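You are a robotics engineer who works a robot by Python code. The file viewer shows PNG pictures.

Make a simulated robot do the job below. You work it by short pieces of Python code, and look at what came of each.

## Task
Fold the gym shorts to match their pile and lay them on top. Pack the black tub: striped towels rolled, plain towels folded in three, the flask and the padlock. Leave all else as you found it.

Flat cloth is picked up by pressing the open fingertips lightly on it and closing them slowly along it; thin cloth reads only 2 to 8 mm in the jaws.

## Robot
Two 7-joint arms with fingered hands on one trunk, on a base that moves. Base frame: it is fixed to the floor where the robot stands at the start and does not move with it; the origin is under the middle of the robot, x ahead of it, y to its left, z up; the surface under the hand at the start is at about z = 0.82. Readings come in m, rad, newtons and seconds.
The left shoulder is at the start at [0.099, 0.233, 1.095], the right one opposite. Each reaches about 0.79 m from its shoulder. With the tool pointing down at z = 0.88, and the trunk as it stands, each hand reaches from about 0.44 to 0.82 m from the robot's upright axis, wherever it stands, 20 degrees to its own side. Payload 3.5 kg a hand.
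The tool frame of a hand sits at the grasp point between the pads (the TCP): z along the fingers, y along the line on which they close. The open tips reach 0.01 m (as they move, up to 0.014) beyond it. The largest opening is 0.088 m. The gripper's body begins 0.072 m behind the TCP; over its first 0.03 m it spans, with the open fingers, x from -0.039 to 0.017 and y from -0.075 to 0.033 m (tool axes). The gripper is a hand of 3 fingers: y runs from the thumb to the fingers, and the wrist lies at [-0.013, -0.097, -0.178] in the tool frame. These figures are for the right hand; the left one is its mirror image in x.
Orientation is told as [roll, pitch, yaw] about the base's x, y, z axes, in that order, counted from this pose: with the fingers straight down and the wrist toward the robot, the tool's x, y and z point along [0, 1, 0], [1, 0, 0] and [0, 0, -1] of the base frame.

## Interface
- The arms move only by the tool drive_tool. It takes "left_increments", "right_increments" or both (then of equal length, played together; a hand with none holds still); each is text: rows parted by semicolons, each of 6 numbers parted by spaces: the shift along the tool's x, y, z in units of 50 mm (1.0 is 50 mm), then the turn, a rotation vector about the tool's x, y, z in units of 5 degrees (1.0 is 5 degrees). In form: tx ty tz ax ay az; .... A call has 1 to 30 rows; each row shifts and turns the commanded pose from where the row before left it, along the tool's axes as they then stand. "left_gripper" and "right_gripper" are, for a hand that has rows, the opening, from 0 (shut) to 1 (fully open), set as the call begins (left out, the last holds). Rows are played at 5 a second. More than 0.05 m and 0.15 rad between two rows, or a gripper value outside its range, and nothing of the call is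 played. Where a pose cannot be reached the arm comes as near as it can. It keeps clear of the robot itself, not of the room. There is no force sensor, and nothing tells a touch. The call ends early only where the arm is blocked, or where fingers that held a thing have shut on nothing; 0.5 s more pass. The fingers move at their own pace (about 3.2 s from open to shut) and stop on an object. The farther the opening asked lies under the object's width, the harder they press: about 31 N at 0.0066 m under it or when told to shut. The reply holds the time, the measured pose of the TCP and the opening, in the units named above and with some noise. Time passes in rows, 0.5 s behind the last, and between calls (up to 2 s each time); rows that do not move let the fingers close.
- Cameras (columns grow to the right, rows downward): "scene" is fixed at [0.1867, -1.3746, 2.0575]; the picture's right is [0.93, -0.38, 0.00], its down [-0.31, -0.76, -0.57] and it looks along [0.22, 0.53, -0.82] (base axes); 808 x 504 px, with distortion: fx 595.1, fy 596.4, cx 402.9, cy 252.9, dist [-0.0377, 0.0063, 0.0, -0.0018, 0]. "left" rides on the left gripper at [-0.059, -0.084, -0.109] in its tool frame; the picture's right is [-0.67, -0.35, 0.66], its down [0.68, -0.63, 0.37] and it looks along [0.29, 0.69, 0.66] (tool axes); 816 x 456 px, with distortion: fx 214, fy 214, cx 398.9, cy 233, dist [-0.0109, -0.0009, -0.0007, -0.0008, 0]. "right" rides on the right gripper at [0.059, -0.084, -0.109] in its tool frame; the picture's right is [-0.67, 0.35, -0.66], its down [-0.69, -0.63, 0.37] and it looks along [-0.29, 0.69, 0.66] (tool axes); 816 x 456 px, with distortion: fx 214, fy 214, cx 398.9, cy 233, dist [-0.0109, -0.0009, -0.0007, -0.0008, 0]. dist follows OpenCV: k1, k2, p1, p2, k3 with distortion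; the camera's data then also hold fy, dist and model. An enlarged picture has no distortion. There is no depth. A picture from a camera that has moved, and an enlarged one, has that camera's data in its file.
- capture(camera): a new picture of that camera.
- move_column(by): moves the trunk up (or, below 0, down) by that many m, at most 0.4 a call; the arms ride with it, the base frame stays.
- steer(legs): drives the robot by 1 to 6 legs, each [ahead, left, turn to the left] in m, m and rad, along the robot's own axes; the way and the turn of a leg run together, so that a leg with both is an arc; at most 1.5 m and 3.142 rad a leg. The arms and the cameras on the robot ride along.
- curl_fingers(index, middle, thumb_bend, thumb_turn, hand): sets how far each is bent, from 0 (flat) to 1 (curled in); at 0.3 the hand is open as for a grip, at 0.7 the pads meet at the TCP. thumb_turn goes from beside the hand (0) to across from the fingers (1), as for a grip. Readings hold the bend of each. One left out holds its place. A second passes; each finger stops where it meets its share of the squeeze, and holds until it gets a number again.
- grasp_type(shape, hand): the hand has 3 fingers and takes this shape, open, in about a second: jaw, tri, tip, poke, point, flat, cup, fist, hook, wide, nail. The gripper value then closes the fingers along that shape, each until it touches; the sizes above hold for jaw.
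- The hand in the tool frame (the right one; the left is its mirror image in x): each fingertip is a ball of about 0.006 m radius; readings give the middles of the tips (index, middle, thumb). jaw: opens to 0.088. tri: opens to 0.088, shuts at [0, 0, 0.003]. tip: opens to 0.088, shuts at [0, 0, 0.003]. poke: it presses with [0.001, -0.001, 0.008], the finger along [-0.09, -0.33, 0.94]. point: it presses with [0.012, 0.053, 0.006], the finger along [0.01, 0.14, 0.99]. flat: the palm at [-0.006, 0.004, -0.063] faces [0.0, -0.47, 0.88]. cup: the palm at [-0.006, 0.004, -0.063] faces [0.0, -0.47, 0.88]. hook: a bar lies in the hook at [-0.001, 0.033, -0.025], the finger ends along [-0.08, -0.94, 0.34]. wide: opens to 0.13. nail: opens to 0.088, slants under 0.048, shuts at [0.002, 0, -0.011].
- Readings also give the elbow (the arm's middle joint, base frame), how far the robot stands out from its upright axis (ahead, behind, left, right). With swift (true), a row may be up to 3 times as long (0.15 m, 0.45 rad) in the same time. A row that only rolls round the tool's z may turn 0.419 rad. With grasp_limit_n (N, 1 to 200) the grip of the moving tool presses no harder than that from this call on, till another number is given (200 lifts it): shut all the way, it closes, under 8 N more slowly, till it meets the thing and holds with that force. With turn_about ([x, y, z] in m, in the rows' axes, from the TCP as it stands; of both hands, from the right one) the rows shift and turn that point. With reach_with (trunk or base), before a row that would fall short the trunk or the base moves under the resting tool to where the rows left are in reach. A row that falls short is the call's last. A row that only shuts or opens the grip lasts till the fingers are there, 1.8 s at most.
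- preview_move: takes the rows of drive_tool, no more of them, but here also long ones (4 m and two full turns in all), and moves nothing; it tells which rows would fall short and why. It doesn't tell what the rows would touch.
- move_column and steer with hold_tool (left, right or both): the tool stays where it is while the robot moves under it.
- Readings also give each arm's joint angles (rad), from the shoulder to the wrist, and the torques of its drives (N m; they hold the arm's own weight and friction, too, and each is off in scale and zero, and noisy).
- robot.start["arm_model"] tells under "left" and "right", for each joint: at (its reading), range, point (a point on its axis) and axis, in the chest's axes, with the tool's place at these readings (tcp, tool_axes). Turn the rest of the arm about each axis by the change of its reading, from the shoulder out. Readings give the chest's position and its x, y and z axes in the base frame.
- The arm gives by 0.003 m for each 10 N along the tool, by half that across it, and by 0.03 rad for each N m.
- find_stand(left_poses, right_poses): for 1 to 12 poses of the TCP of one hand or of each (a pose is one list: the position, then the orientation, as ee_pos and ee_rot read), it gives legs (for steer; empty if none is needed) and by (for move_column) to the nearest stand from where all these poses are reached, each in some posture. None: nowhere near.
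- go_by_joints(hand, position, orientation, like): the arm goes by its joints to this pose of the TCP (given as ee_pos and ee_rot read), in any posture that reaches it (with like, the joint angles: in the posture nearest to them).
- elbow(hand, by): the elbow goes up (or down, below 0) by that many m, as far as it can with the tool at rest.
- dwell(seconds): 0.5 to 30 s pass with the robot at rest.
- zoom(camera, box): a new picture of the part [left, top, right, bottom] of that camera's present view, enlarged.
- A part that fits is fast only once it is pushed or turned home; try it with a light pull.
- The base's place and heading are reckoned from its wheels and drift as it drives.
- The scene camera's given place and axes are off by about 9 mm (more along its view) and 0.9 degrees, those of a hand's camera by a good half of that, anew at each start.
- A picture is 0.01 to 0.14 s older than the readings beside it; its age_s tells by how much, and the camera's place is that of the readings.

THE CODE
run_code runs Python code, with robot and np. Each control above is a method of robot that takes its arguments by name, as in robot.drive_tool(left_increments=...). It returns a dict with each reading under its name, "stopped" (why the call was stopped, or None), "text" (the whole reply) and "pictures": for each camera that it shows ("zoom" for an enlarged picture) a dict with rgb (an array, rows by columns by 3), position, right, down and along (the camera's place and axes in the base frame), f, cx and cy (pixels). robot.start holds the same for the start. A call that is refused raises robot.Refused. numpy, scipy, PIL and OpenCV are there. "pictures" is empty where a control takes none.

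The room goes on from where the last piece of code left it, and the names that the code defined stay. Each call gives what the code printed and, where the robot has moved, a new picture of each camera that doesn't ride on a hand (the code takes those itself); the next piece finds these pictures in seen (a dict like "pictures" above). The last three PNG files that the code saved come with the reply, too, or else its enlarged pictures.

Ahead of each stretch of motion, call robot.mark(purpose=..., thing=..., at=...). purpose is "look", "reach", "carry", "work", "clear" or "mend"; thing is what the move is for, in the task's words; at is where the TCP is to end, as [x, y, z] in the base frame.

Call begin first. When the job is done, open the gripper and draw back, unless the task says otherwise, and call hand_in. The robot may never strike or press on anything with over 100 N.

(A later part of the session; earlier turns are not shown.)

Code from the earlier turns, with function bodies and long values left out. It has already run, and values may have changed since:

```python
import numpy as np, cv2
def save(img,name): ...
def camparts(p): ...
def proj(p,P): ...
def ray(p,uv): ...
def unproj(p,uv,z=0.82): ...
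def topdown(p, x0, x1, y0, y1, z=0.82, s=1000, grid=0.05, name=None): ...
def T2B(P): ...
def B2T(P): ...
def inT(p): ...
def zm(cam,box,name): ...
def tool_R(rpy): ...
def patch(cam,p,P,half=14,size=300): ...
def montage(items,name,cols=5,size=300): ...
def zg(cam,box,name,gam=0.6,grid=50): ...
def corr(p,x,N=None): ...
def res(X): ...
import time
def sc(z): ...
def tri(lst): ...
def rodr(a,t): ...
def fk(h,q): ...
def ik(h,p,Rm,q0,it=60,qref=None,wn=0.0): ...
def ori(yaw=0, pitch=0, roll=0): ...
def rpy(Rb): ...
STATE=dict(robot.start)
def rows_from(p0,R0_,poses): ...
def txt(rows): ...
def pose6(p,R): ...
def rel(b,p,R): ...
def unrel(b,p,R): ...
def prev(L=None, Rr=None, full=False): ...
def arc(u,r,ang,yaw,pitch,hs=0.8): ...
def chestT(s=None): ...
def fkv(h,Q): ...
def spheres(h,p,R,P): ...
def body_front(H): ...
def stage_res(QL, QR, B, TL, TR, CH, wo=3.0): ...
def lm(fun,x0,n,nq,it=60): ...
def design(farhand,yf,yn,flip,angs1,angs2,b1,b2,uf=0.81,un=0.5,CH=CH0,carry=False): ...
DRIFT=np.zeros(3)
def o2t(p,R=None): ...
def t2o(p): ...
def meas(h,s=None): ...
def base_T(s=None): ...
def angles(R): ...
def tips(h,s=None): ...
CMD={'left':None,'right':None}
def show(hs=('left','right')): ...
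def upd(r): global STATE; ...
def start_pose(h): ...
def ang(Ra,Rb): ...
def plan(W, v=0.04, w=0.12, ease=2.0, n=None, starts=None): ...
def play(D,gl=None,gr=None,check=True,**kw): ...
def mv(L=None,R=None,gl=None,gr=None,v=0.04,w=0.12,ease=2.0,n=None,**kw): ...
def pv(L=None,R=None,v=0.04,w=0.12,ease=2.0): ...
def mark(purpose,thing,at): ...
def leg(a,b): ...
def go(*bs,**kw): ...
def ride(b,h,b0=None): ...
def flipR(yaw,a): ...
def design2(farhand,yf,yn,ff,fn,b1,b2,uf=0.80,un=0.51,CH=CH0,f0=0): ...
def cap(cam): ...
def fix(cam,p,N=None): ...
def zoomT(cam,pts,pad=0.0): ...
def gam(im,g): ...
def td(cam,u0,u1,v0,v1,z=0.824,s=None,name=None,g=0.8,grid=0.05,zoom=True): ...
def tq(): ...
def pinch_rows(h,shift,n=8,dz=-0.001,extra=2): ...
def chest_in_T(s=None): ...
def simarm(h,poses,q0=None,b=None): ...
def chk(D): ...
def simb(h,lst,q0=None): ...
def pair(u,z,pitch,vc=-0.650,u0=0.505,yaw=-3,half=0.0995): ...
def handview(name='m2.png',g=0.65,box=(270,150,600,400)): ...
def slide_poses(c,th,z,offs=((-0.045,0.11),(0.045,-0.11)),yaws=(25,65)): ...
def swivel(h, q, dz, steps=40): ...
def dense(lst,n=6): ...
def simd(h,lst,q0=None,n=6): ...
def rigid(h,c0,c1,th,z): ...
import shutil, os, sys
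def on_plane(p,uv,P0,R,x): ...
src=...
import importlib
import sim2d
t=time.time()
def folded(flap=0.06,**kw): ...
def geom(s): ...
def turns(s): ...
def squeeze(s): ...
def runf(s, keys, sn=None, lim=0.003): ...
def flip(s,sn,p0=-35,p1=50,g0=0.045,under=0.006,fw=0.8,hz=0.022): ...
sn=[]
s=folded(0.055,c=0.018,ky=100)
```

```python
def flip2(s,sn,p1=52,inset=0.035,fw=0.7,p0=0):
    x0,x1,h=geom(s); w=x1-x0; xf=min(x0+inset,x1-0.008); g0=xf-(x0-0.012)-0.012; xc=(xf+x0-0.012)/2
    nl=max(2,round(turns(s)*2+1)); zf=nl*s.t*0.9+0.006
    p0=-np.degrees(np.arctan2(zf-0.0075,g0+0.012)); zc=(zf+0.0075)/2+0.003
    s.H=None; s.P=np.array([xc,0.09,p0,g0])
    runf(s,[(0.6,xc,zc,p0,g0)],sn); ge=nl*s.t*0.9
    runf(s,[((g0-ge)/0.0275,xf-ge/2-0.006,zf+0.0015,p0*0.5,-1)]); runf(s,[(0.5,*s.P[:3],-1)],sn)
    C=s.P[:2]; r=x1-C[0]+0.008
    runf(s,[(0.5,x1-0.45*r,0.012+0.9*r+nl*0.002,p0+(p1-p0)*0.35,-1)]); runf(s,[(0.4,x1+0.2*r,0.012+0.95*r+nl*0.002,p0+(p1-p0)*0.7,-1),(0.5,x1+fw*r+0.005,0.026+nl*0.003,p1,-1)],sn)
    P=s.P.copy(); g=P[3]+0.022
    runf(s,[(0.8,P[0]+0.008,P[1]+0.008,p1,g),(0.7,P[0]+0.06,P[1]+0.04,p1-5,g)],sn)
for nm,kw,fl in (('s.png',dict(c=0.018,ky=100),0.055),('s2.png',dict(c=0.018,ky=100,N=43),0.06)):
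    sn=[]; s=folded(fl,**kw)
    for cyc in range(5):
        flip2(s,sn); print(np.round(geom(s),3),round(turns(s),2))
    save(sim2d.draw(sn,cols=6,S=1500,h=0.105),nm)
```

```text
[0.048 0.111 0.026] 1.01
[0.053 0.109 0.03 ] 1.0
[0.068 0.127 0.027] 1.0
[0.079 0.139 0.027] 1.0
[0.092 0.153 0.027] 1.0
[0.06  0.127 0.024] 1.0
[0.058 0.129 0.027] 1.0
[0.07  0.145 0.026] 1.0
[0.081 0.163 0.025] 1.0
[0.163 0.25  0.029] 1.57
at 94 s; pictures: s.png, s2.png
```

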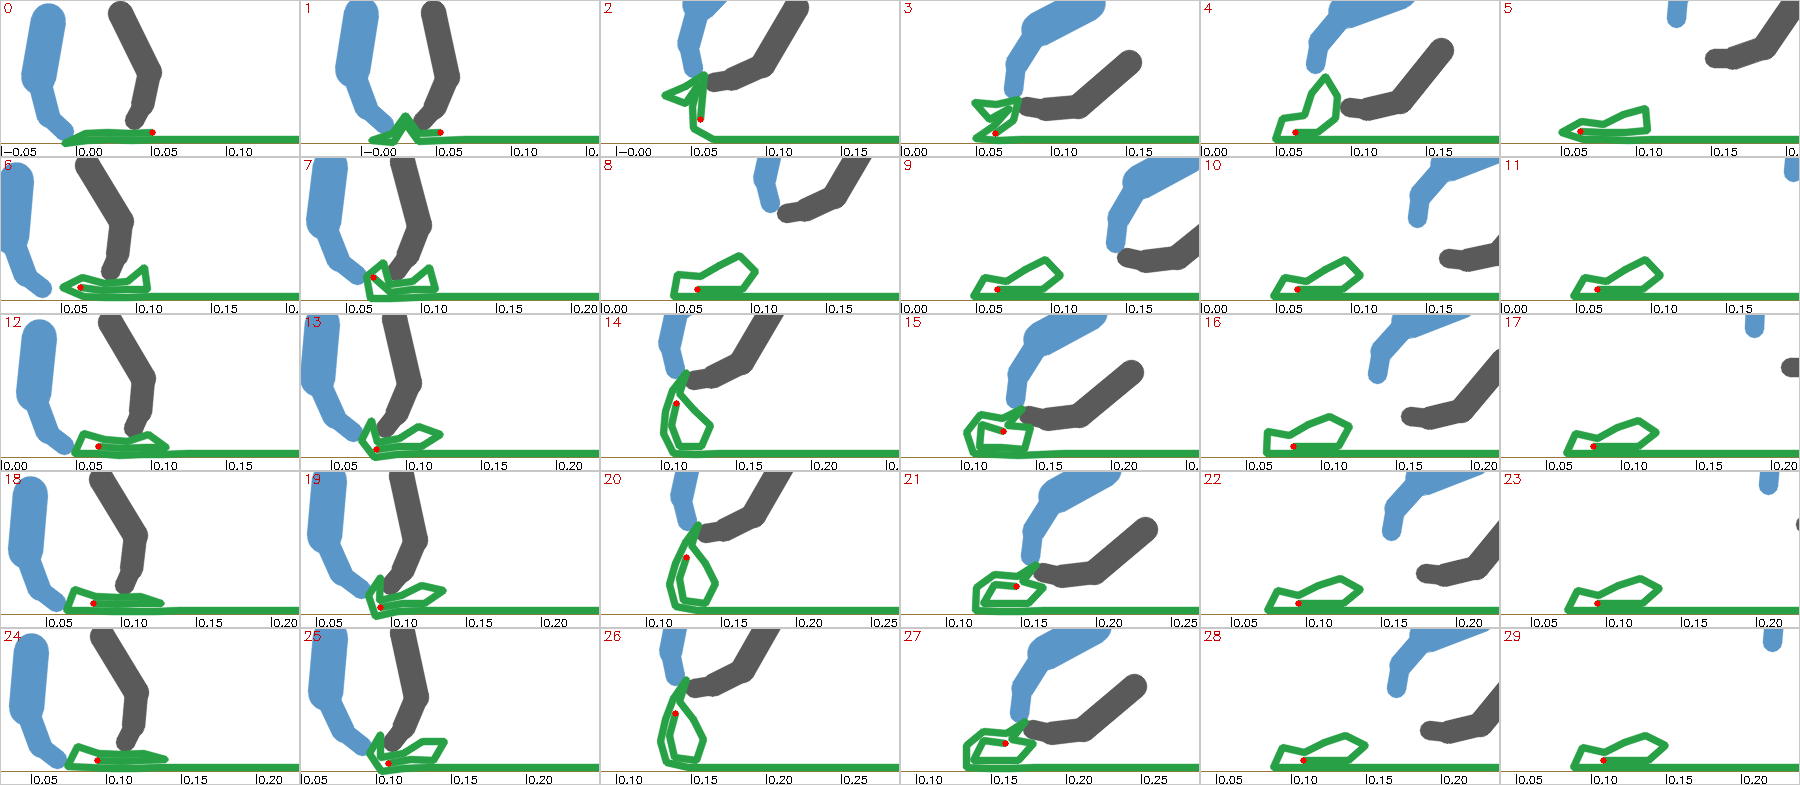

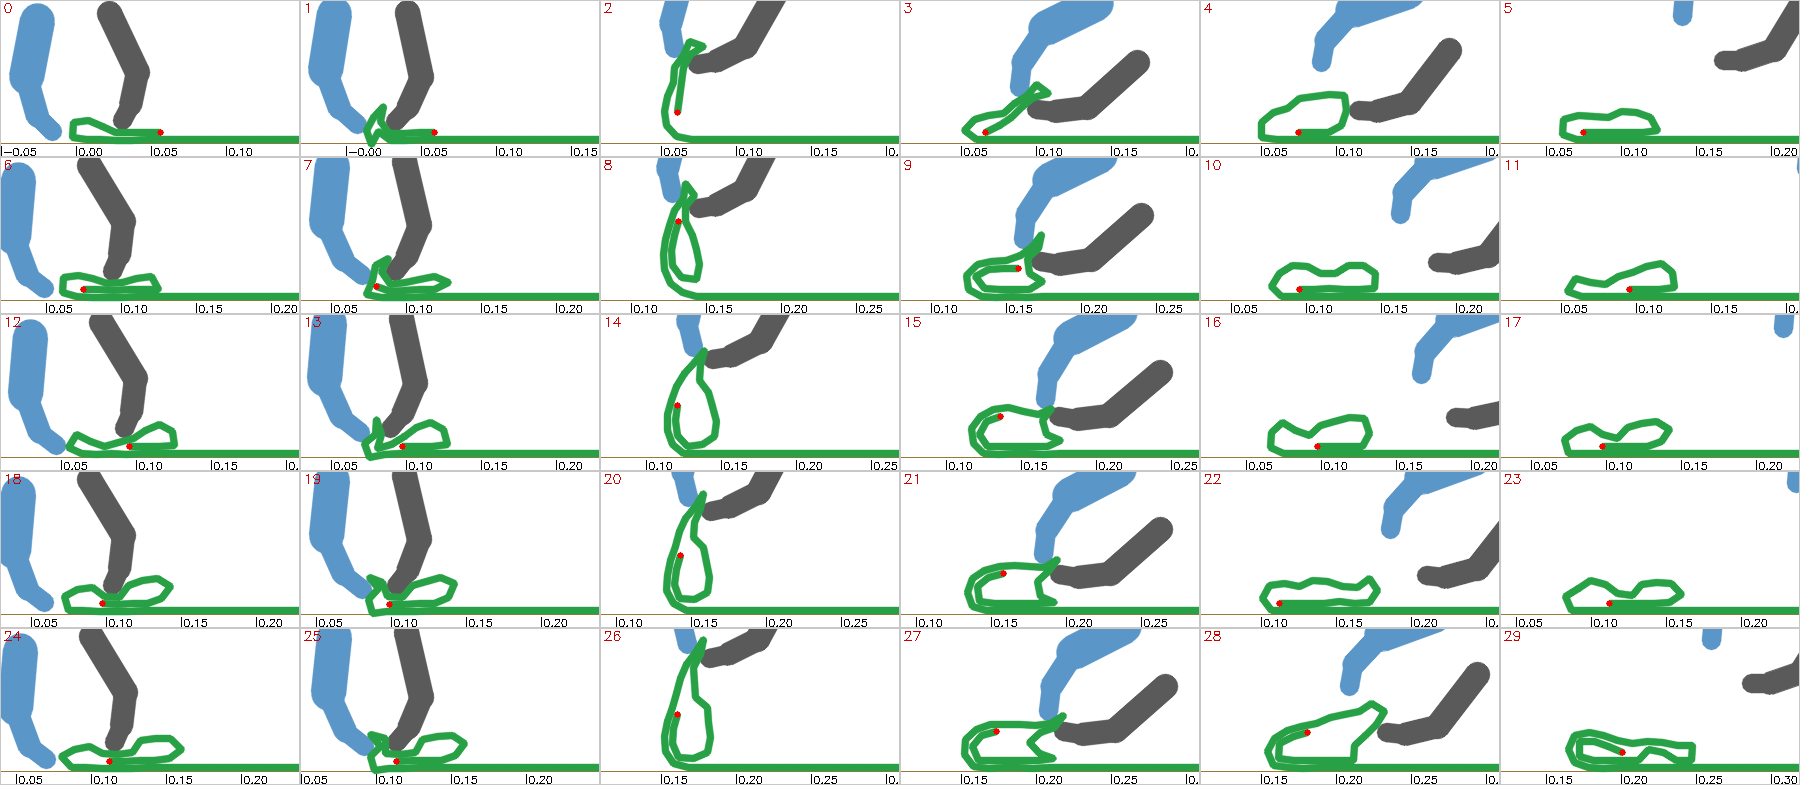

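```python
def plate(x,z,tilt,L=0.12):
    a=np.radians(tilt); tip=np.array([x,z+0.007]); d=np.array([-np.cos(a),np.sin(a)])
    P=tip+np.outer([0,L/3,2*L/3,L],d); return P[:-1],P[1:],np.full(3,0.007)
def spiral(D0,nturn,**kw):
    s=sim2d.Sim(**kw); th=np.linspace(0,2*np.pi*nturn,2000); r=D0/2+s.t*1.05*th/2/np.pi; a=th-th[-1]-np.pi/2
    P=np.c_[r*np.cos(a),r*np.sin(a)+r[-1]+s.t/2]; P=np.r_[P,P[-1]+np.c_[np.linspace(0.001,0.5,100),np.zeros(100)]]
    q=np.r_[0,np.cumsum(np.hypot(*np.diff(P,axis=0).T))]; qq=np.arange(s.N)*s.l
    s.X=np.c_[np.interp(qq,q,P[:,0]),np.interp(qq,q,P[:,1])]; return s
sn=[]
for c in (0.014,0.018,0.024):
    for D0,nt in ((0.025,0.9),(0.025,1.25),(0.02,1.6),(0.02,2.1),(0.02,2.8),(0.035,2.3)):
        s=spiral(D0,nt,c=c,ky=80,N=36); s.run([(2.0,0,0.2,0,0.05)]); sn.append((s.X.copy(),None)); print(c,D0,nt,np.round(geom(s),3),round(turns(s),2))
save(sim2d.draw(sn,cols=6,S=1500,h=0.08),'s.png')
sn=[]
for c,st_ in ((0.018,'fold'),(0.018,'sp'),(0.024,'fold'),(0.024,'sp'),(0.014,'sp')):
    s=folded(0.06,c=c,ky=80,N=36) if st_=='fold' else spiral(0.025,1.1,c=c,ky=80,N=36)
    s.run([(1.0,0,0.2,0,0.05)]); x0,x1,h=geom(s); xc=(x0+x1)/2; del s.P; s.H=None
    z=h*0.85
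    s.run([(0.02,xc+0.005,0.06,5),(0.5,xc+0.005,z,5)],hf=plate); sn.append((s.X.copy(),s.H))
    s.run([(0.6,xc+0.005+0.045*i,z+0.001*i,5) for i in range(1,5)]+[(1.0,xc+0.19,0.09,5)],sn,hf=plate); print(np.round(geom(s),3),round(turns(s),2))
save(sim2d.draw(sn,cols=6,S=1500,h=0.08),'s2.png')
```

```text
0.014 0.025 0.9 [-0.028  0.013  0.01 ] 0.5
0.014 0.025 1.25 [-0.029  0.019  0.021] 1.0
0.014 0.02 1.6 [-0.022  0.022  0.023] 1.49
0.014 0.02 2.1 [-0.024  0.026  0.033] 2.02
0.014 0.02 2.8 [-0.037  0.021  0.04 ] 2.61
0.014 0.035 2.3 [-0.043  0.034  0.035] 2.17
0.018 0.025 0.9 [-0.025  0.027  0.017] 0.51
0.018 0.025 1.25 [-0.03   0.017  0.028] 1.01
0.018 0.02 1.6 [-0.096 -0.05   0.021] 0.57
0.018 0.02 2.1 [-0.023  0.022  0.039] 2.02
0.018 0.02 2.8 [-0.036  0.022  0.042] 2.61
0.018 0.035 2.3 [-0.045  0.031  0.035] 2.12
0.024 0.025 0.9 [-0.025  0.03   0.024] 0.58
0.024 0.025 1.25 [-0.124 -0.124  0.   ] 0.0
0.024 0.02 1.6 [-0.143 -0.143  0.   ] -0.0
0.024 0.02 2.1 [-0.205 -0.205  0.   ] 0.0
0.024 0.02 2.8 [-0.305 -0.305  0.   ] 0.01
0.024 0.035 2.3 [-0.056  0.015  0.046] 2.0
[-0.004  0.06   0.018] 0.5
[-0.024  0.018  0.026] 1.0
[-0.005  0.056  0.025] 0.56
[0.036 0.15  0.032] -0.0
[-0.018  0.022  0.021] 1.0
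at 94 s; pictures: s.png, s2.png
```

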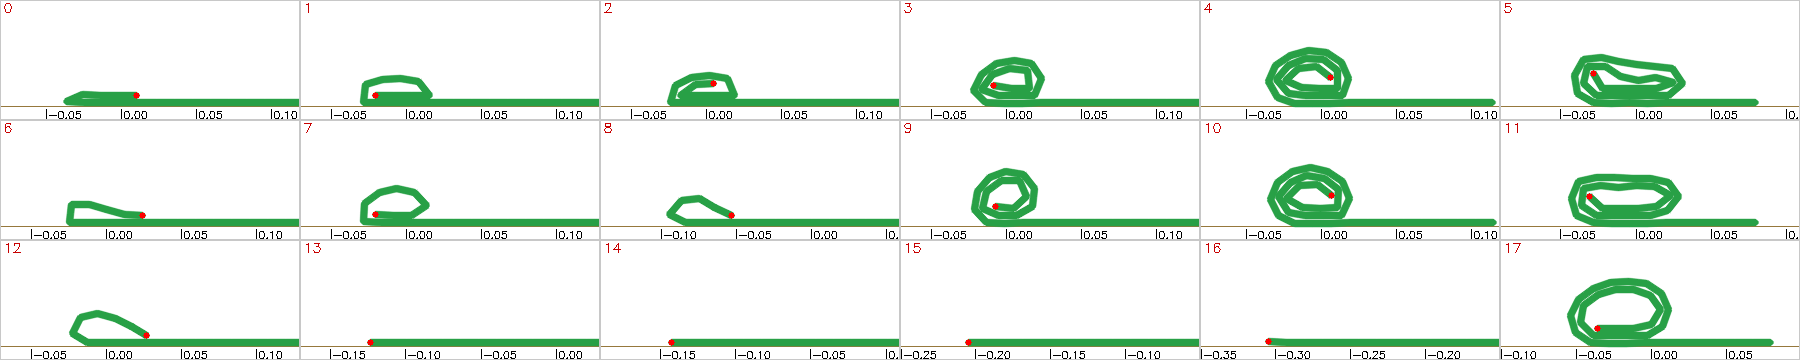

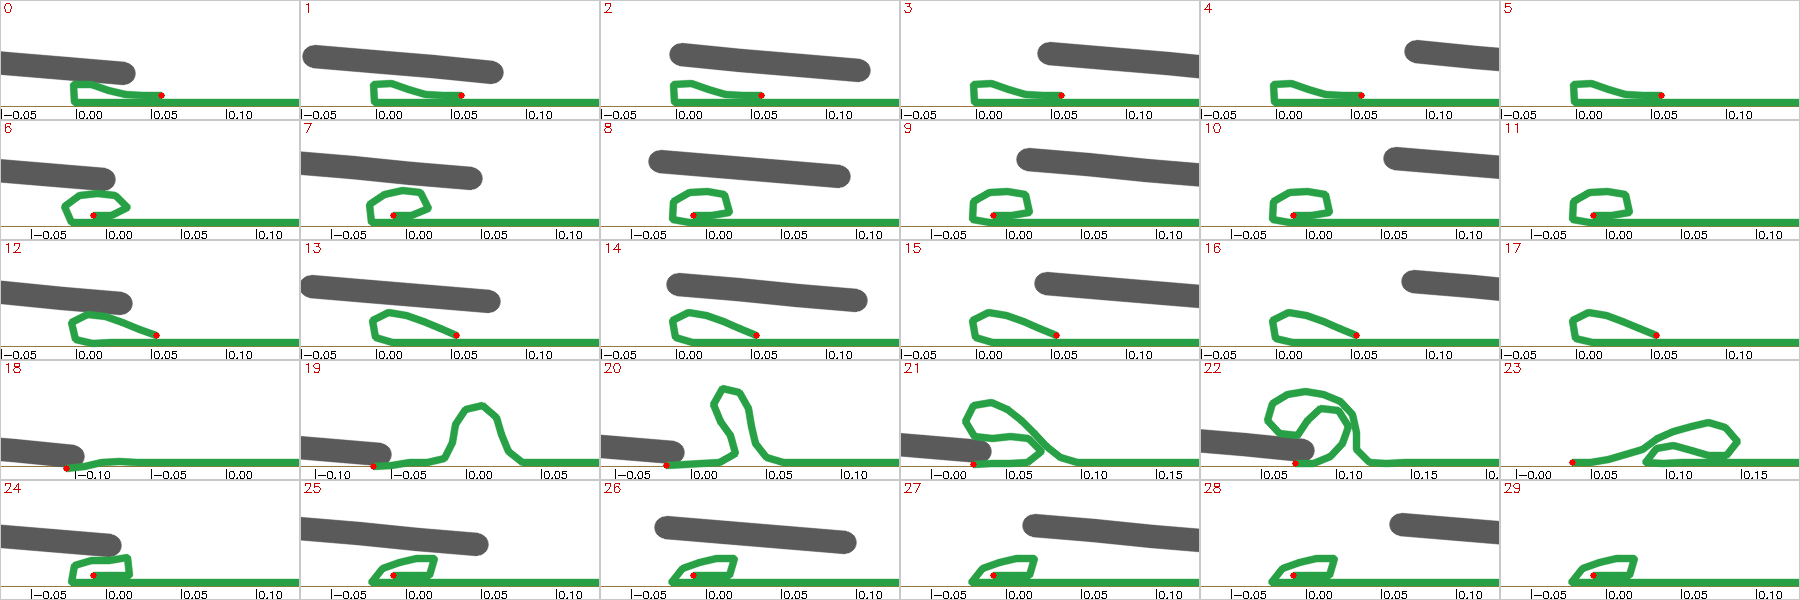

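```python
sn=[]
for c,st_,zz in ((0.018,'fold',0.012),(0.018,'sp',0.021),(0.018,'sp',0.017),(0.014,'sp',0.016),(0.018,'sp2',0.03),(0.018,'sp2',0.026),(0.014,'sp15',0.02)):
    s=folded(0.05,c=c,ky=80,N=36) if st_=='fold' else {'sp':spiral(0.025,1.15,c=c,ky=80,N=36),'sp2':spiral(0.02,2.1,c=c,ky=80,N=36),'sp15':spiral(0.02,1.6,c=c,ky=80,N=36)}[st_]
    s.run([(1.0,0,0.2,0,0.05)]); x0,x1,h=geom(s); xc=(x0+x1)/2; del s.P; s.H=None
    s.run([(0.02,xc+0.005,0.06,0),(0.5,xc+0.005,zz,0)],hf=plate); sn.append((s.X.copy(),s.H))
    s.run([(0.6,xc+0.005+0.05*i,zz+0.002*i,0) for i in range(1,5)]+[(1.0,xc+0.205,0.09,0)],sn,hf=plate); print(np.round(geom(s),3),round(turns(s),2))
save(sim2d.draw(sn,cols=6,S=1500,h=0.07),'s2.png')
```

```text
[0.005 0.057 0.015] 0.5
[-0.026  0.022  0.025] 1.0
[0.031 0.079 0.024] 1.0
[-0.02  0.02  0.02] 1.0
[-0.023  0.027  0.034] 2.03
[0.037 0.088 0.033] 2.02
[0.012 0.062 0.026] 1.53
at 94 s; pictures: s2.png
```

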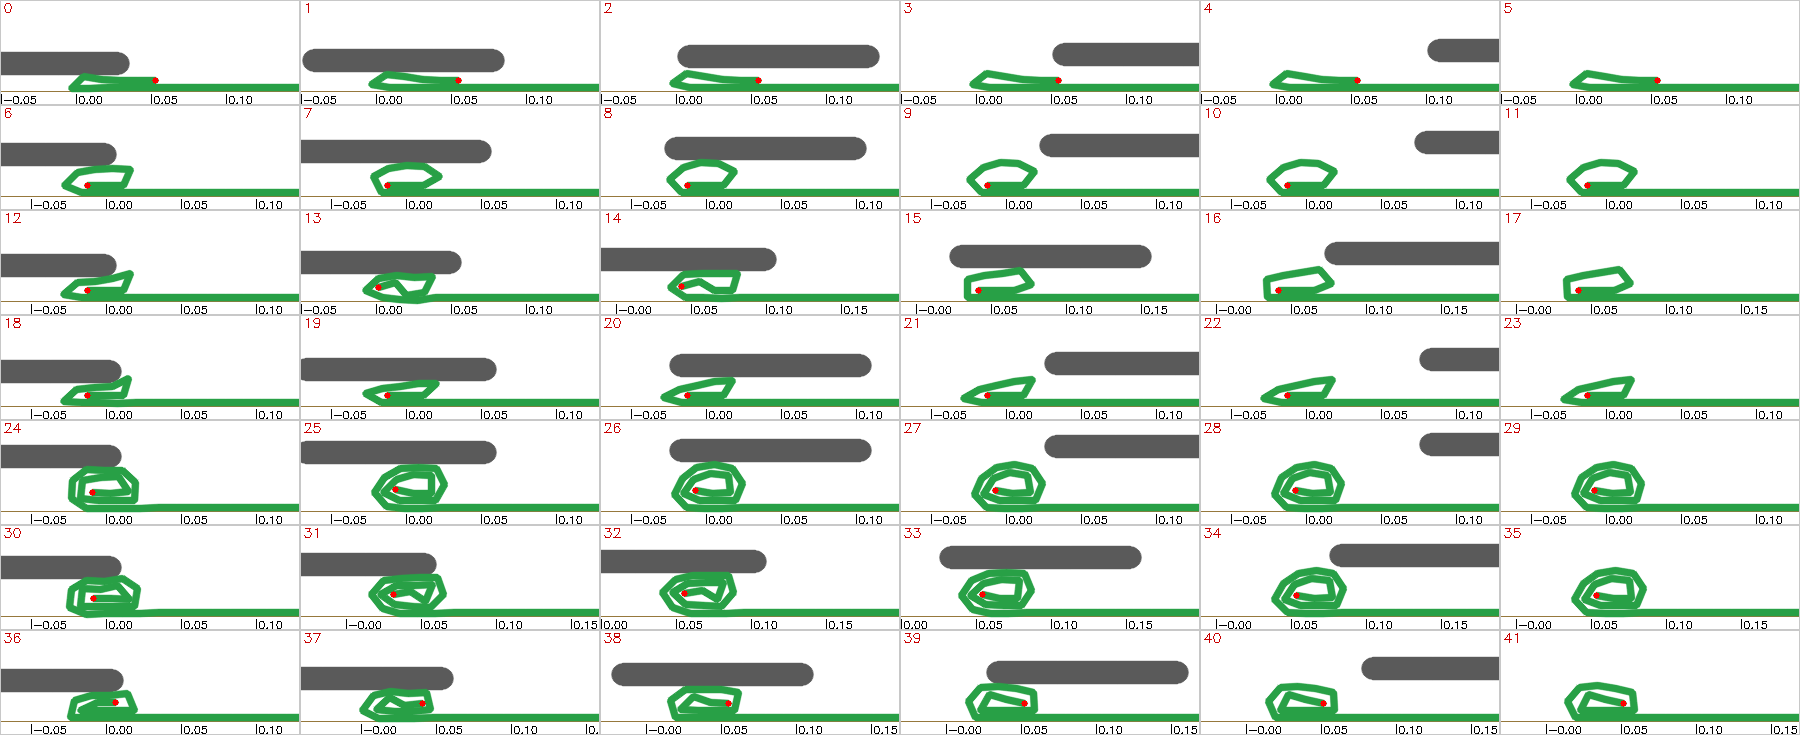

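```python
VT=-0.166
def hp(h,u,z,pitch,half=0.072,tilt=10,vc=None):
    sg=1 if h=='left' else -1
    return np.array([u,(VT if vc is None else vc)+sg*half,z]),ori(0,pitch,-sg*tilt)
for u0 in (-0.03,-0.05,-0.07):
    b=np.array((u0,VT,0)); seq=[(0.43,0.90,-20),(0.385,0.81,-46),(0.418,0.812,-46),(0.408,0.825,-46),(0.45,0.86,0),(0.50,0.85,55),(0.53,0.88,50),(0.49,0.84,-45)]
    L=[(b,*hp('left',*k)) for k in seq]; Rr=[(b,*hp('right',*k)) for k in seq]
    print(u0,prev(L,Rr)[:400])
    if u0==-0.05: simd('left',L); simd('right',Rr)
```

```text
-0.03 every row is in reach
-0.05 every row is in reach
l [ 0.43 -0.09  0.9 ] [ 0.99  0.75 -0.85  2.39  0.9  -2.05  2.06] err 0.000 elbow [0.26 0.22 0.93] wrist z 1.03 cam z 0.98
l [ 0.38 -0.09  0.81] [ 0.77  0.76 -1.39  2.3  -0.24 -1.83  2.25] err 0.000 elbow [0.2  0.24 0.88] wrist z 0.86 cam z 0.83
l [ 0.42 -0.09  0.81] [ 0.83  0.78 -1.35  2.23 -0.19 -1.76  2.26] err 0.000 elbow [0.22 0.23 0.89] wrist z 0.86 cam z 0.83
l [ 0.41 -0.09  0.82] [ 0.82  0.78 -1.34  2.29 -0.17 -1.8   2.23] err 0.000 elbow [0.21 0.24 0.89] wrist z 0.88 cam z 0.85
l [ 0.45 -0.09  0.86] [ 1.09  0.77 -0.84  2.13  1.25 -1.92  1.98] err 0.000 elbow [0.28 0.22 0.96] wrist z 1.03 cam z 0.98
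l [ 0.5  -0.09  0.85] [ 1.47  0.48 -0.92  0.9   2.29 -2.24  1.62] err 0.000 elbow [0.34 0.1  1.02] wrist z 1.03 cam z 0.99
l [ 0.53 -0.09  0.88] [ 1.56  0.45 -0.89  0.79  2.23 -2.23  1.54] err 0.000 elbow [0.35 0.09 1.05] wrist z 1.07 cam z 1.02
l [ 0.49 -0.09  0.84] [ 0.86  0.76 -1.12  2.11 -0.1  -1.51  2.05] err 0.000 elbow [0.23 0.23 0.9 ] wrist z 0.89 cam z 0.86
r [ 0.43 -0.24  0.9 ] [ 1.28  0.92 -1.16  2.4   0.94 -1.93  2.32] err 0.000 elbow [ 0.29 -0.57  1.02] wrist z 1.03 cam z 0.98
r [ 0.38 -0.24  0.81] [ 0.99  0.78 -1.61  2.3  -0.05 -2.06  2.53] err 0.000 elbow [ 0.25 -0.56  0.92] wrist z 0.86 cam z 0.83
r [ 0.42 -0.24  0.81] [ 1.06  0.8  -1.59  2.23 -0.01 -1.97  2.54] err 0.000 elbow [ 0.26 -0.56  0.94] wrist z 0.86 cam z 0.83
r [ 0.41 -0.24  0.82] [ 1.05  0.8  -1.57  2.29  0.01 -2.01  2.52] err 0.000 elbow [ 0.26 -0.56  0.94] wrist z 0.88 cam z 0.85
r [ 0.45 -0.24  0.86] [ 1.39  0.94 -1.2   2.14  1.24 -1.63  2.11] err 0.000 elbow [ 0.3  -0.56  1.05] wrist z 1.03 cam z 0.98
r [ 0.5  -0.24  0.85] [ 1.6   0.55 -1.27  0.91  2.46 -1.99  1.46] err 0.000 elbow [ 0.35 -0.44  1.06] wrist z 1.03 cam z 0.99
r [ 0.53 -0.24  0.88] [ 1.67  0.52 -1.25  0.8   2.43 -2.    1.41] err 0.000 elbow [ 0.35 -0.42  1.08] wrist z 1.07 cam z 1.02
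r [ 0.49 -0.24  0.84] [ 1.18  0.84 -1.47  2.11  0.06 -1.71  2.43] err 0.000 elbow [ 0.28 -0.56  0.97] wrist z 0.89 cam z 0.86
-0.07 every row is in reach
at 96 s; pictures: scene
```

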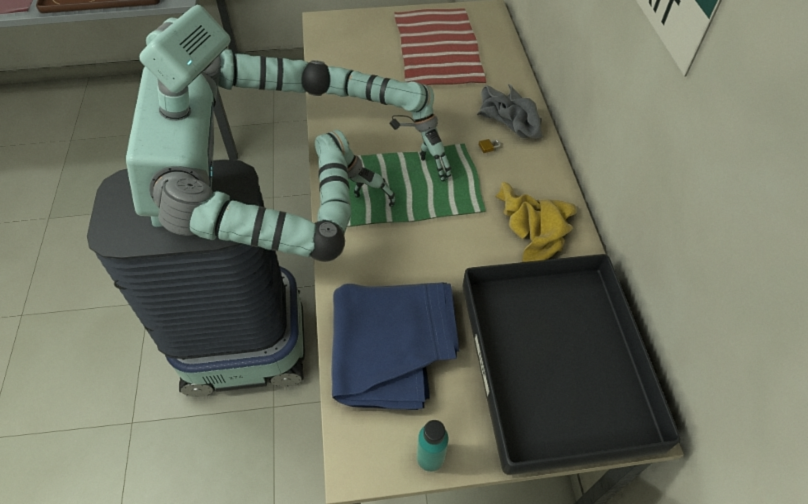

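```python
W={}
for h in ('left','right'):
    p,R=CMD[h]; W[h]=[(p+[-0.079,0,0],R)]
D1=plan(W,v=0.02)
st2={h:D1[h][-1] for h in D1}
D2=plan({'left':[(st2['left'][0]+[0,0,0.025],st2['left'][1]),hp('left',0.56,0.905,-12)],'right':[(st2['right'][0]+[0,0,0.025],st2['right'][1]),hp('right',0.56,0.905,-12)]},v=[0.015,0.035],starts=st2)
D={h:D1[h]+D2[h] for h in D1}; chk(D)
mark('work','green striped towel',D1['left'][-1][0])
play(D); 
mark('reach','green striped towel',hp('left',0.408,0.825,-46)[0])
go((-0.035,VT,0)); show()
a=td('left',0.35,0.85,-0.35,0.02,s=1400,g=0.7); b=td('right',0.35,0.85,-0.35,0.02,s=1400,g=0.7); c=td('scene',0.35,0.85,-0.35,0.02,s=1400,g=0.8)
save(np.hstack([a,b,c]),'m.png')
```

```text
left n 19 ikerr 0.000 low elbow [0.44 0.16 0.99] low wrist [ 0.65 -0.03  1.01] low cam [ 0.67 -0.08  0.94] end q [ 1.19  0.88 -0.94  2.32  1.14 -1.94  2.14] end elbow [0.4  0.23 0.99]
right n 19 ikerr 0.002 low elbow [ 0.45 -0.48  1.  ] low wrist [ 0.45 -0.19  1.01] low cam [ 0.52 -0.13  0.94] end q [ 2.23  0.9  -2.09  2.31  0.97 -1.27  2.7 ] end elbow [ 0.42 -0.5   1.24]
every row is in reach
left [ 0.4567 -0.0901  0.9046] ypr [ -0.1 -11.9 -10.2] gap 0.0861  q [ 1.19  0.88 -0.92  2.33  1.15 -1.95  2.15] elbow [0.3  0.23 0.99]
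right [ 0.4559 -0.2345  0.9044] ypr [ -0.1 -12.    9.9] gap 0.0789  q [ 1.58  0.99 -1.35  2.33  1.13 -1.73  2.37] elbow [ 0.32 -0.56  1.09]
base [-0.031 -0.167 -0.023] t 104.6 stopped None
at 105 s; pictures: scene, m.png
```

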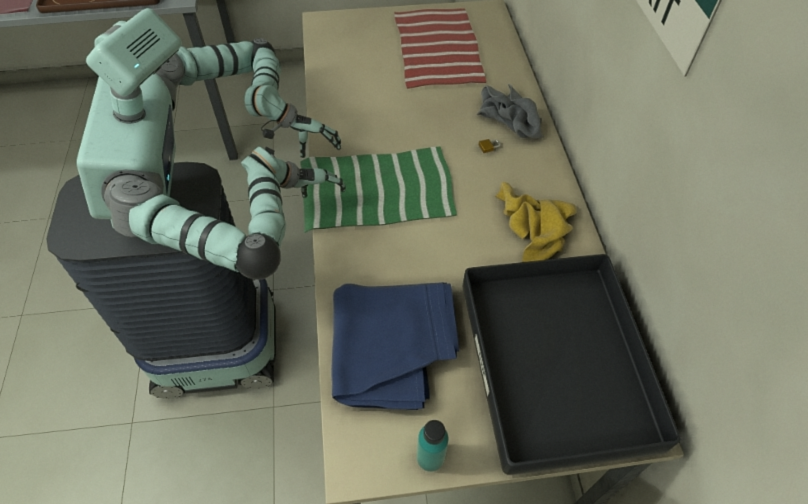

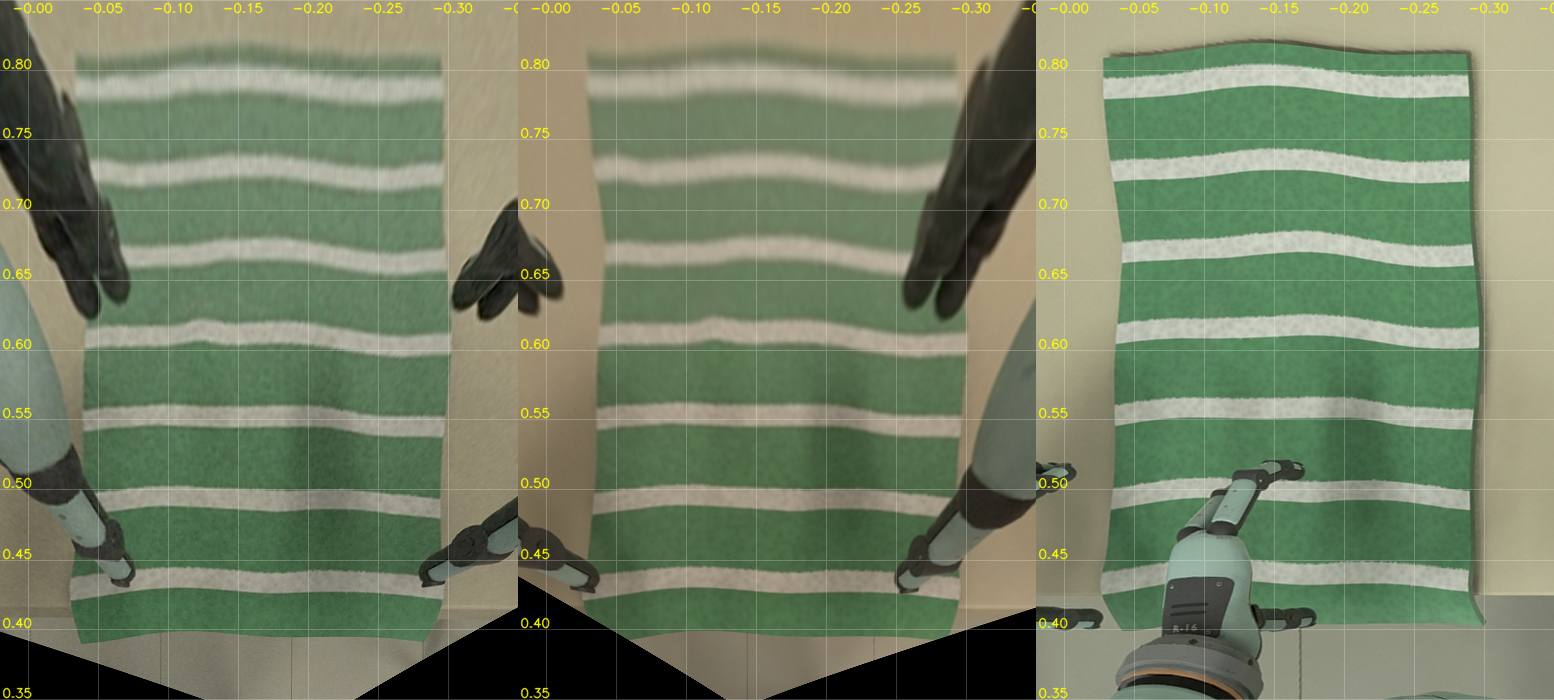

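```python
DRIFT[:]=[-0.003,0.0135,0]
def zT(cam,box,g=0.7):
    z,im=zg(cam,box,None,gam=g); return fix(cam,z),im
Z1,a=zT('scene',[290,205,350,243],0.8); Z2,b=zT('left',[640,10,816,200]); Z3,c=zT('right',[380,290,560,440]); Z4,d=zT('left',[330,290,510,440])
def mont(ims,name,cols=2):
    H=max(i.shape[0] for i in ims); Wd=816; rows=(len(ims)+cols-1)//cols; M=np.zeros((rows*H,cols*Wd,3),np.uint8)
    for k,i in enumerate(ims): M[k//cols*H:k//cols*H+i.shape[0],k%cols*Wd:k%cols*Wd+i.shape[1]]=i
    save(M,name); print('tile',H,Wd)
mont([a,b,c,d],'m.png')
```

```text
tile 507 816
at 107 s; pictures: m.png
```

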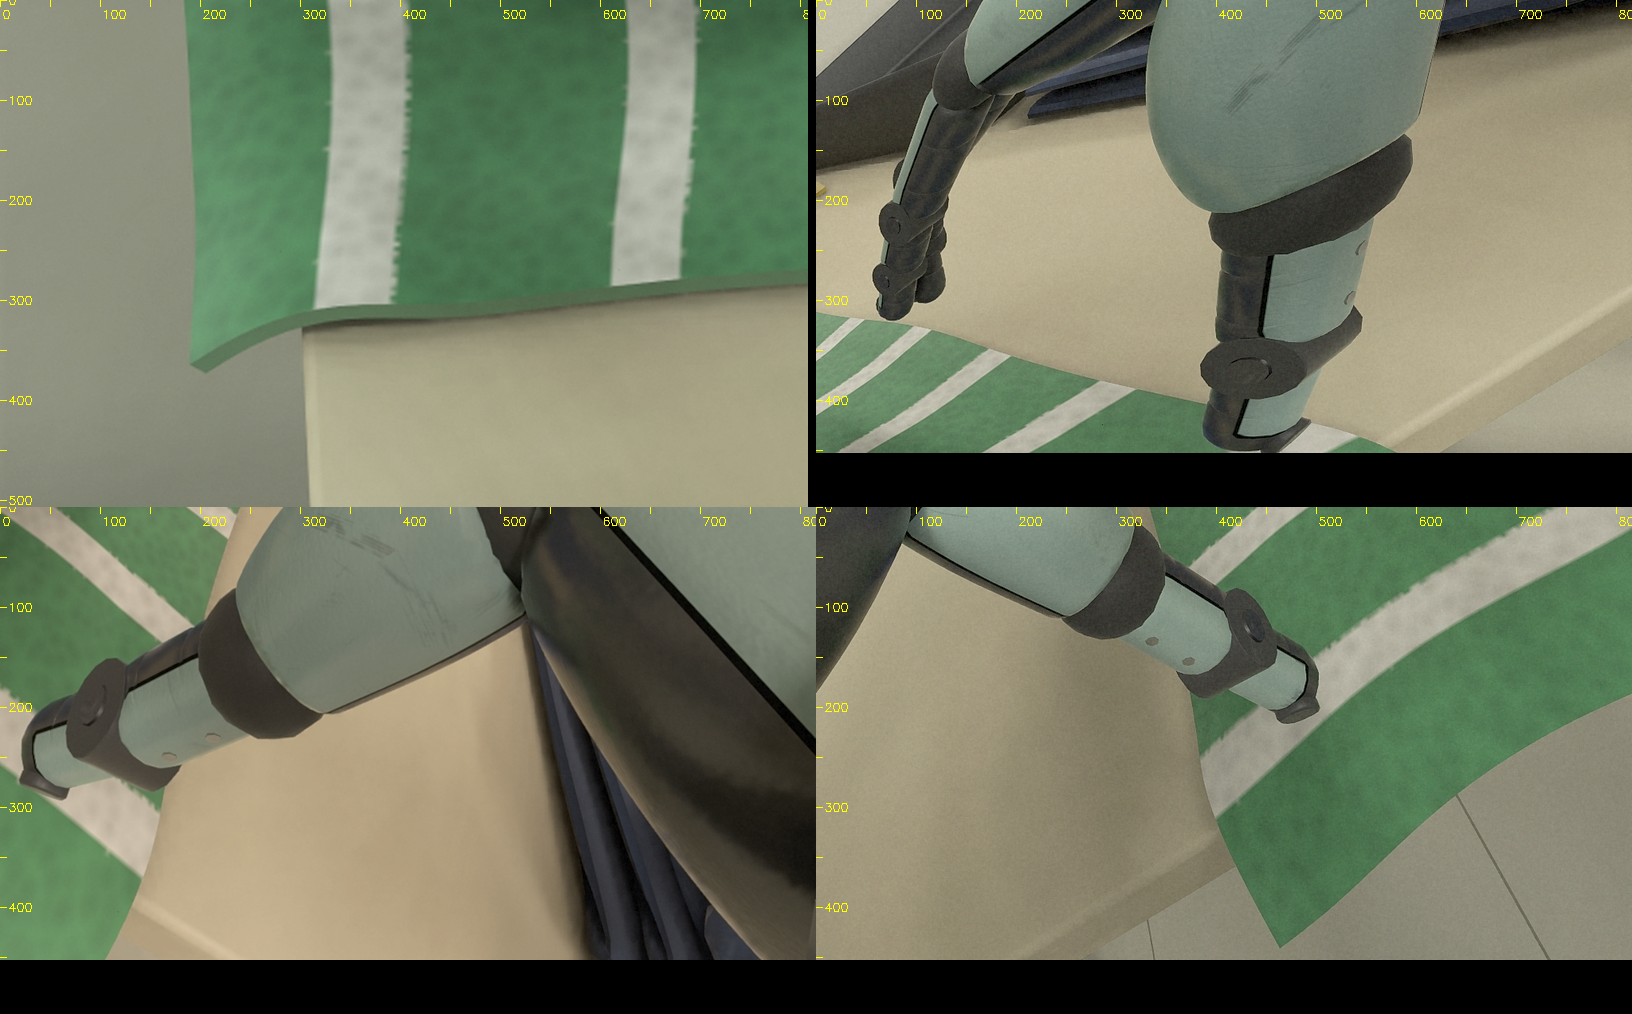

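```python
def on_v(p,uv,v):
    c,D=ray(p,uv); return c+D*((v-c[1])/D[:,1])[:,None]
print(unproj(Z1,[(612,286),(392,305),(314,309)],0.825))
print(on_v(Z1,[(612,286),(392,305),(314,309),(270,321),(230,341),(190,365),(205,373)],-0.289))
print(unproj(Z4,[(402,311),(385,262)],0.826),on_v(Z4,[(464,440)],-0.026))
print('table edge',unproj(Z1,[(303,340),(308,480)],0.818),unproj(Z4,[(250,412),(390,335)],0.82),unproj(Z3,[(150,410),(225,450)],0.82))
def side(h):  # two hands sharing one section
    pass
def two(xa,za,pa,ga,xb,zb,pb,gb):
    A=sim2d.hand(xa,za,pa,ga); B=sim2d.hand(xb,zb,pb,gb); return tuple(np.concatenate([a,b]) for a,b in zip(A,B))
sn=[]
for c in (0.012,0.015):
  for N in (22,29,43):
    for fl in (0.03,0.04):
        s=folded(fl,c=c,ky=100,N=N); sn.append((s.X.copy(),None))
save(sim2d.draw(sn,cols=6,S=1500,h=0.05),'s.png')
```

```text
[[ 0.4863 -0.2907  0.825 ]
 [ 0.443  -0.2904  0.825 ]
 [ 0.4278 -0.2896  0.825 ]]
[[ 0.4862 -0.289   0.8228]
 [ 0.4429 -0.289   0.8233]
 [ 0.4277 -0.289   0.8243]
 [ 0.4188 -0.289   0.8218]
 [ 0.4103 -0.289   0.8167]
 [ 0.4016 -0.289   0.8102]
 [ 0.4042 -0.289   0.8072]]
[[ 0.4233 -0.029   0.826 ]
 [ 0.4366 -0.028   0.826 ]] [[ 0.3976 -0.026   0.8059]]
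table edge [[ 0.4247 -0.2915  0.818 ]
 [ 0.4244 -0.3262  0.818 ]] [[ 0.4243  0.0335  0.82  ]
 [ 0.422  -0.0201  0.82  ]] [[ 0.4202 -0.2996  0.82  ]
 [ 0.4211 -0.3253  0.82  ]]
at 107 s; pictures: s.png
```

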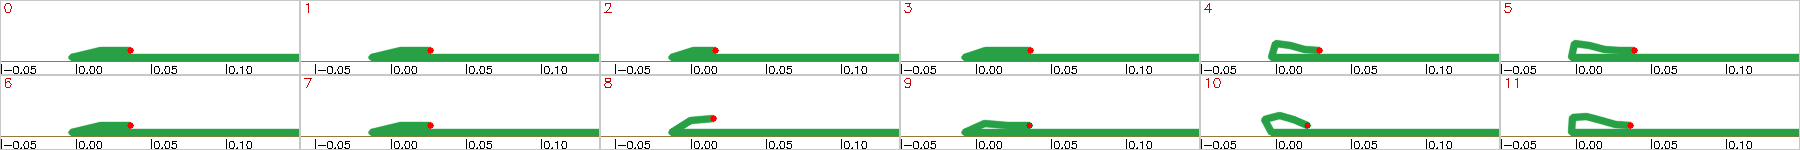

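```python
def both(keys,v=0.03,w=0.12,ease=1.5,n=None,starts=None,**kw):
    return plan({h:[hp(h,*k,**kw) for k in keys] for h in ('left','right')},v=v,w=w,ease=ease,n=n,starts=starts)
CMD['left']=CMD['right']=None
mark('reach','green striped towel',hp('left',0.413,0.828,-46)[0])
D=both([(0.418,0.86,-34),(0.406,0.817,-46),(0.433,0.815,-46)],v=[0.02,0.015,0.01]); chk(D)
play(D,gl=0.68,gr=0.68); show(); print(tips('left'),tips('right'))
Z1,a=zT('scene',[275,175,365,243],0.8); Z2,b=zT('left',[330,170,560,400]); Z3,c=zT('right',[240,170,470,400]); mont([a,b,c],'m.png')
```

```text
left n 11 ikerr 0.000 low elbow [0.25 0.23 0.9 ] low wrist [ 0.24 -0.05  0.87] low cam [ 0.29 -0.13  0.84] end q [ 0.97  0.79 -1.5   2.25 -0.08 -1.92  2.42] end elbow [0.27 0.23 0.92]
right n 11 ikerr 0.000 low elbow [ 0.3  -0.54  0.96] low wrist [ 0.24 -0.28  0.87] low cam [ 0.29 -0.2   0.84] end q [ 1.26  0.79 -1.8   2.26  0.17 -2.16  2.79] end elbow [ 0.31 -0.54  0.97]
every row is in reach
left [ 0.4328 -0.0942  0.815 ] ypr [  0.2 -45.9 -10.2] gap 0.0597  err(mm) [-0.2 -0.2  0. ] q [ 0.96  0.79 -1.48  2.26 -0.08 -1.92  2.41] elbow [0.26 0.23 0.92]
right [ 0.4325 -0.2379  0.8153] ypr [  0.2 -45.9  10.1] gap 0.0577  err(mm) [-0.5  0.1  0.3] q [ 1.12  0.81 -1.65  2.27  0.04 -2.05  2.6 ] elbow [ 0.29 -0.55  0.95]
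base [-0.027 -0.163 -0.023] t 109.6 stopped None
[[ 0.4601 -0.0991  0.8398]
 [ 0.4613 -0.0855  0.8375]
 [ 0.4096 -0.095   0.7867]] [[ 0.4584 -0.2324  0.8385]
 [ 0.4611 -0.246   0.8389]
 [ 0.4079 -0.2381  0.7875]]
tile 507 816
at 110 s; pictures: scene, m.png
```

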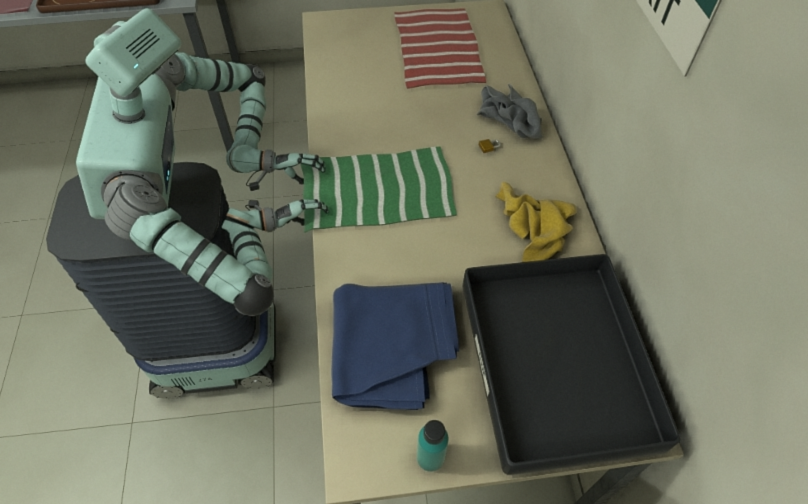

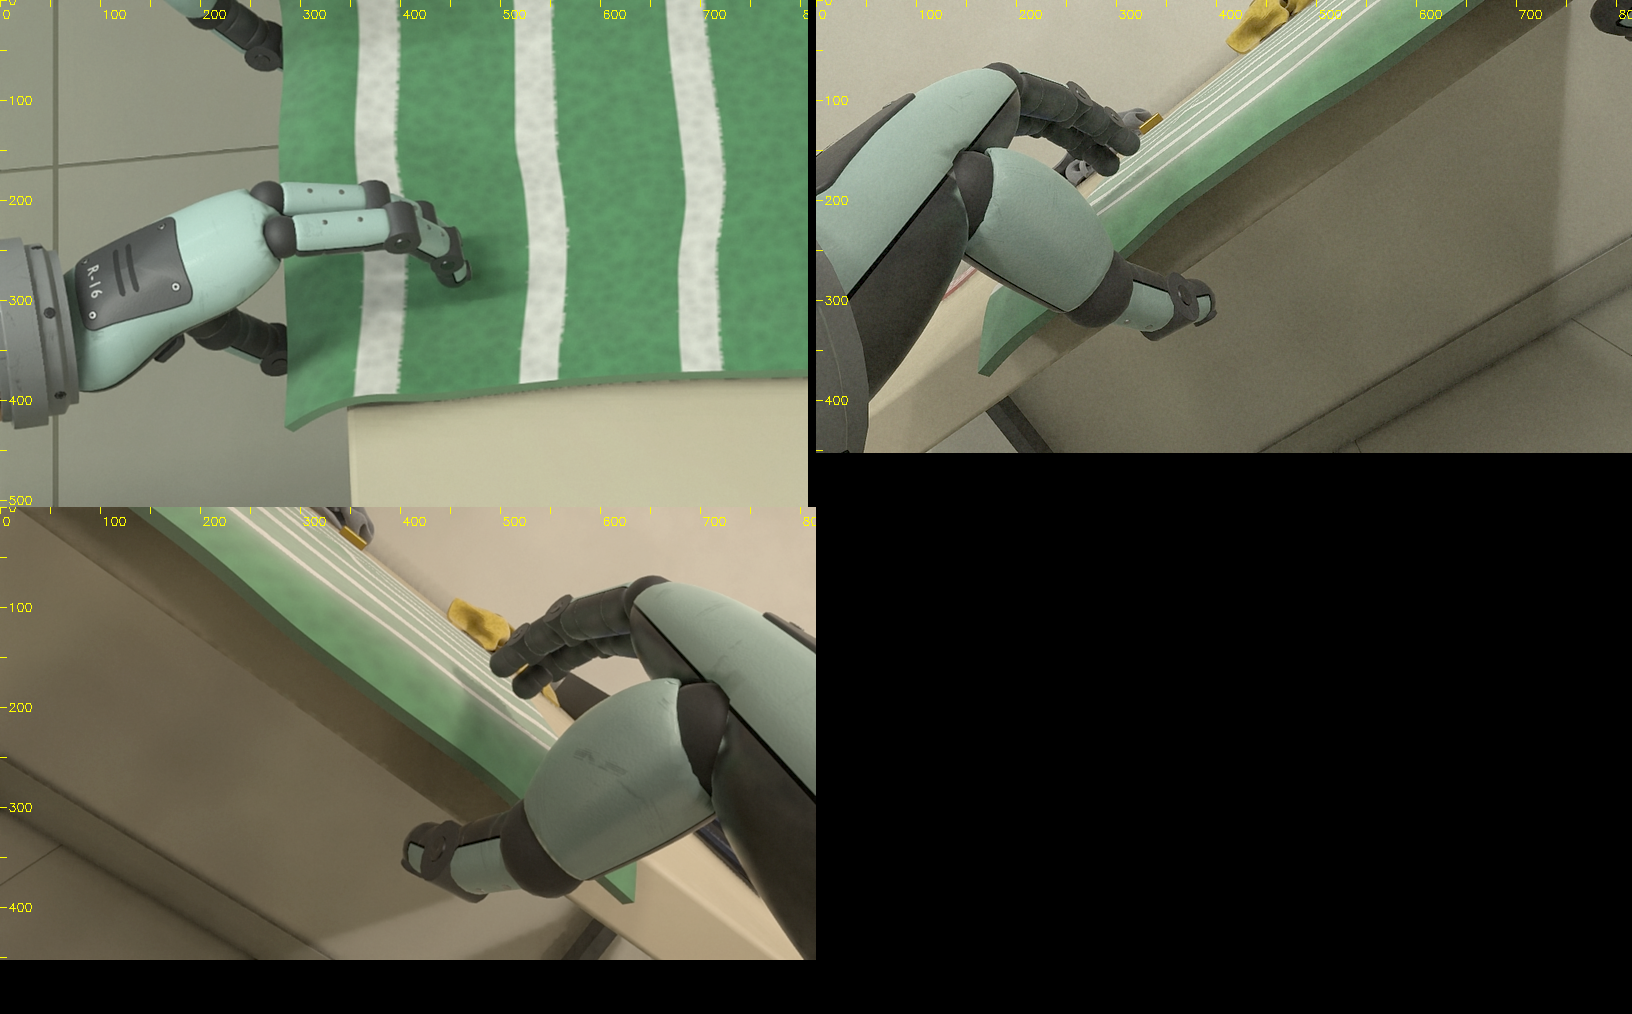

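```python
mark('work','green striped towel',hp('left',0.463,0.845,55)[0])
D=both([(0.415,0.829,-46)],n=11,ease=0.01)
play(D,gl=0,gr=0,grasp_limit_n=12); show(); print(STATE['left_fingertips'],STATE['right_fingertips'])
Z1,a=zT('scene',[275,175,365,243],0.8); Z2,b=zT('left',[330,170,560,400]); Z3,c=zT('right',[240,170,470,400]); mont([a,b,c],'m.png')
```

```text
left [ 0.4143 -0.0951  0.8303] ypr [  0.2 -46.  -10.2] gap 0.0  err(mm) [-0.7 -1.1  1.3] q [ 0.94  0.78 -1.48  2.34 -0.06 -2.    2.39] elbow [0.26 0.23 0.91]
right [ 0.4149 -0.2371  0.8305] ypr [  0.2 -46.   10.2] gap 0.0  err(mm) [-0.1  0.9  1.5] q [ 1.09  0.8  -1.63  2.35  0.06 -2.12  2.58] elbow [ 0.29 -0.56  0.94]
base [-0.027 -0.163 -0.023] t 112.3 stopped None
[[-0.0065, 0.0048, 0.0039], [0.0098, 0.0047, 0.0058], [-0.0005, -0.0096, 0.0038]] [[0.005, 0.005, 0.0037], [-0.0093, 0.0052, 0.0054], [-0.0002, -0.0094, 0.0035]]
tile 507 816
at 112 s; pictures: scene, m.png
```

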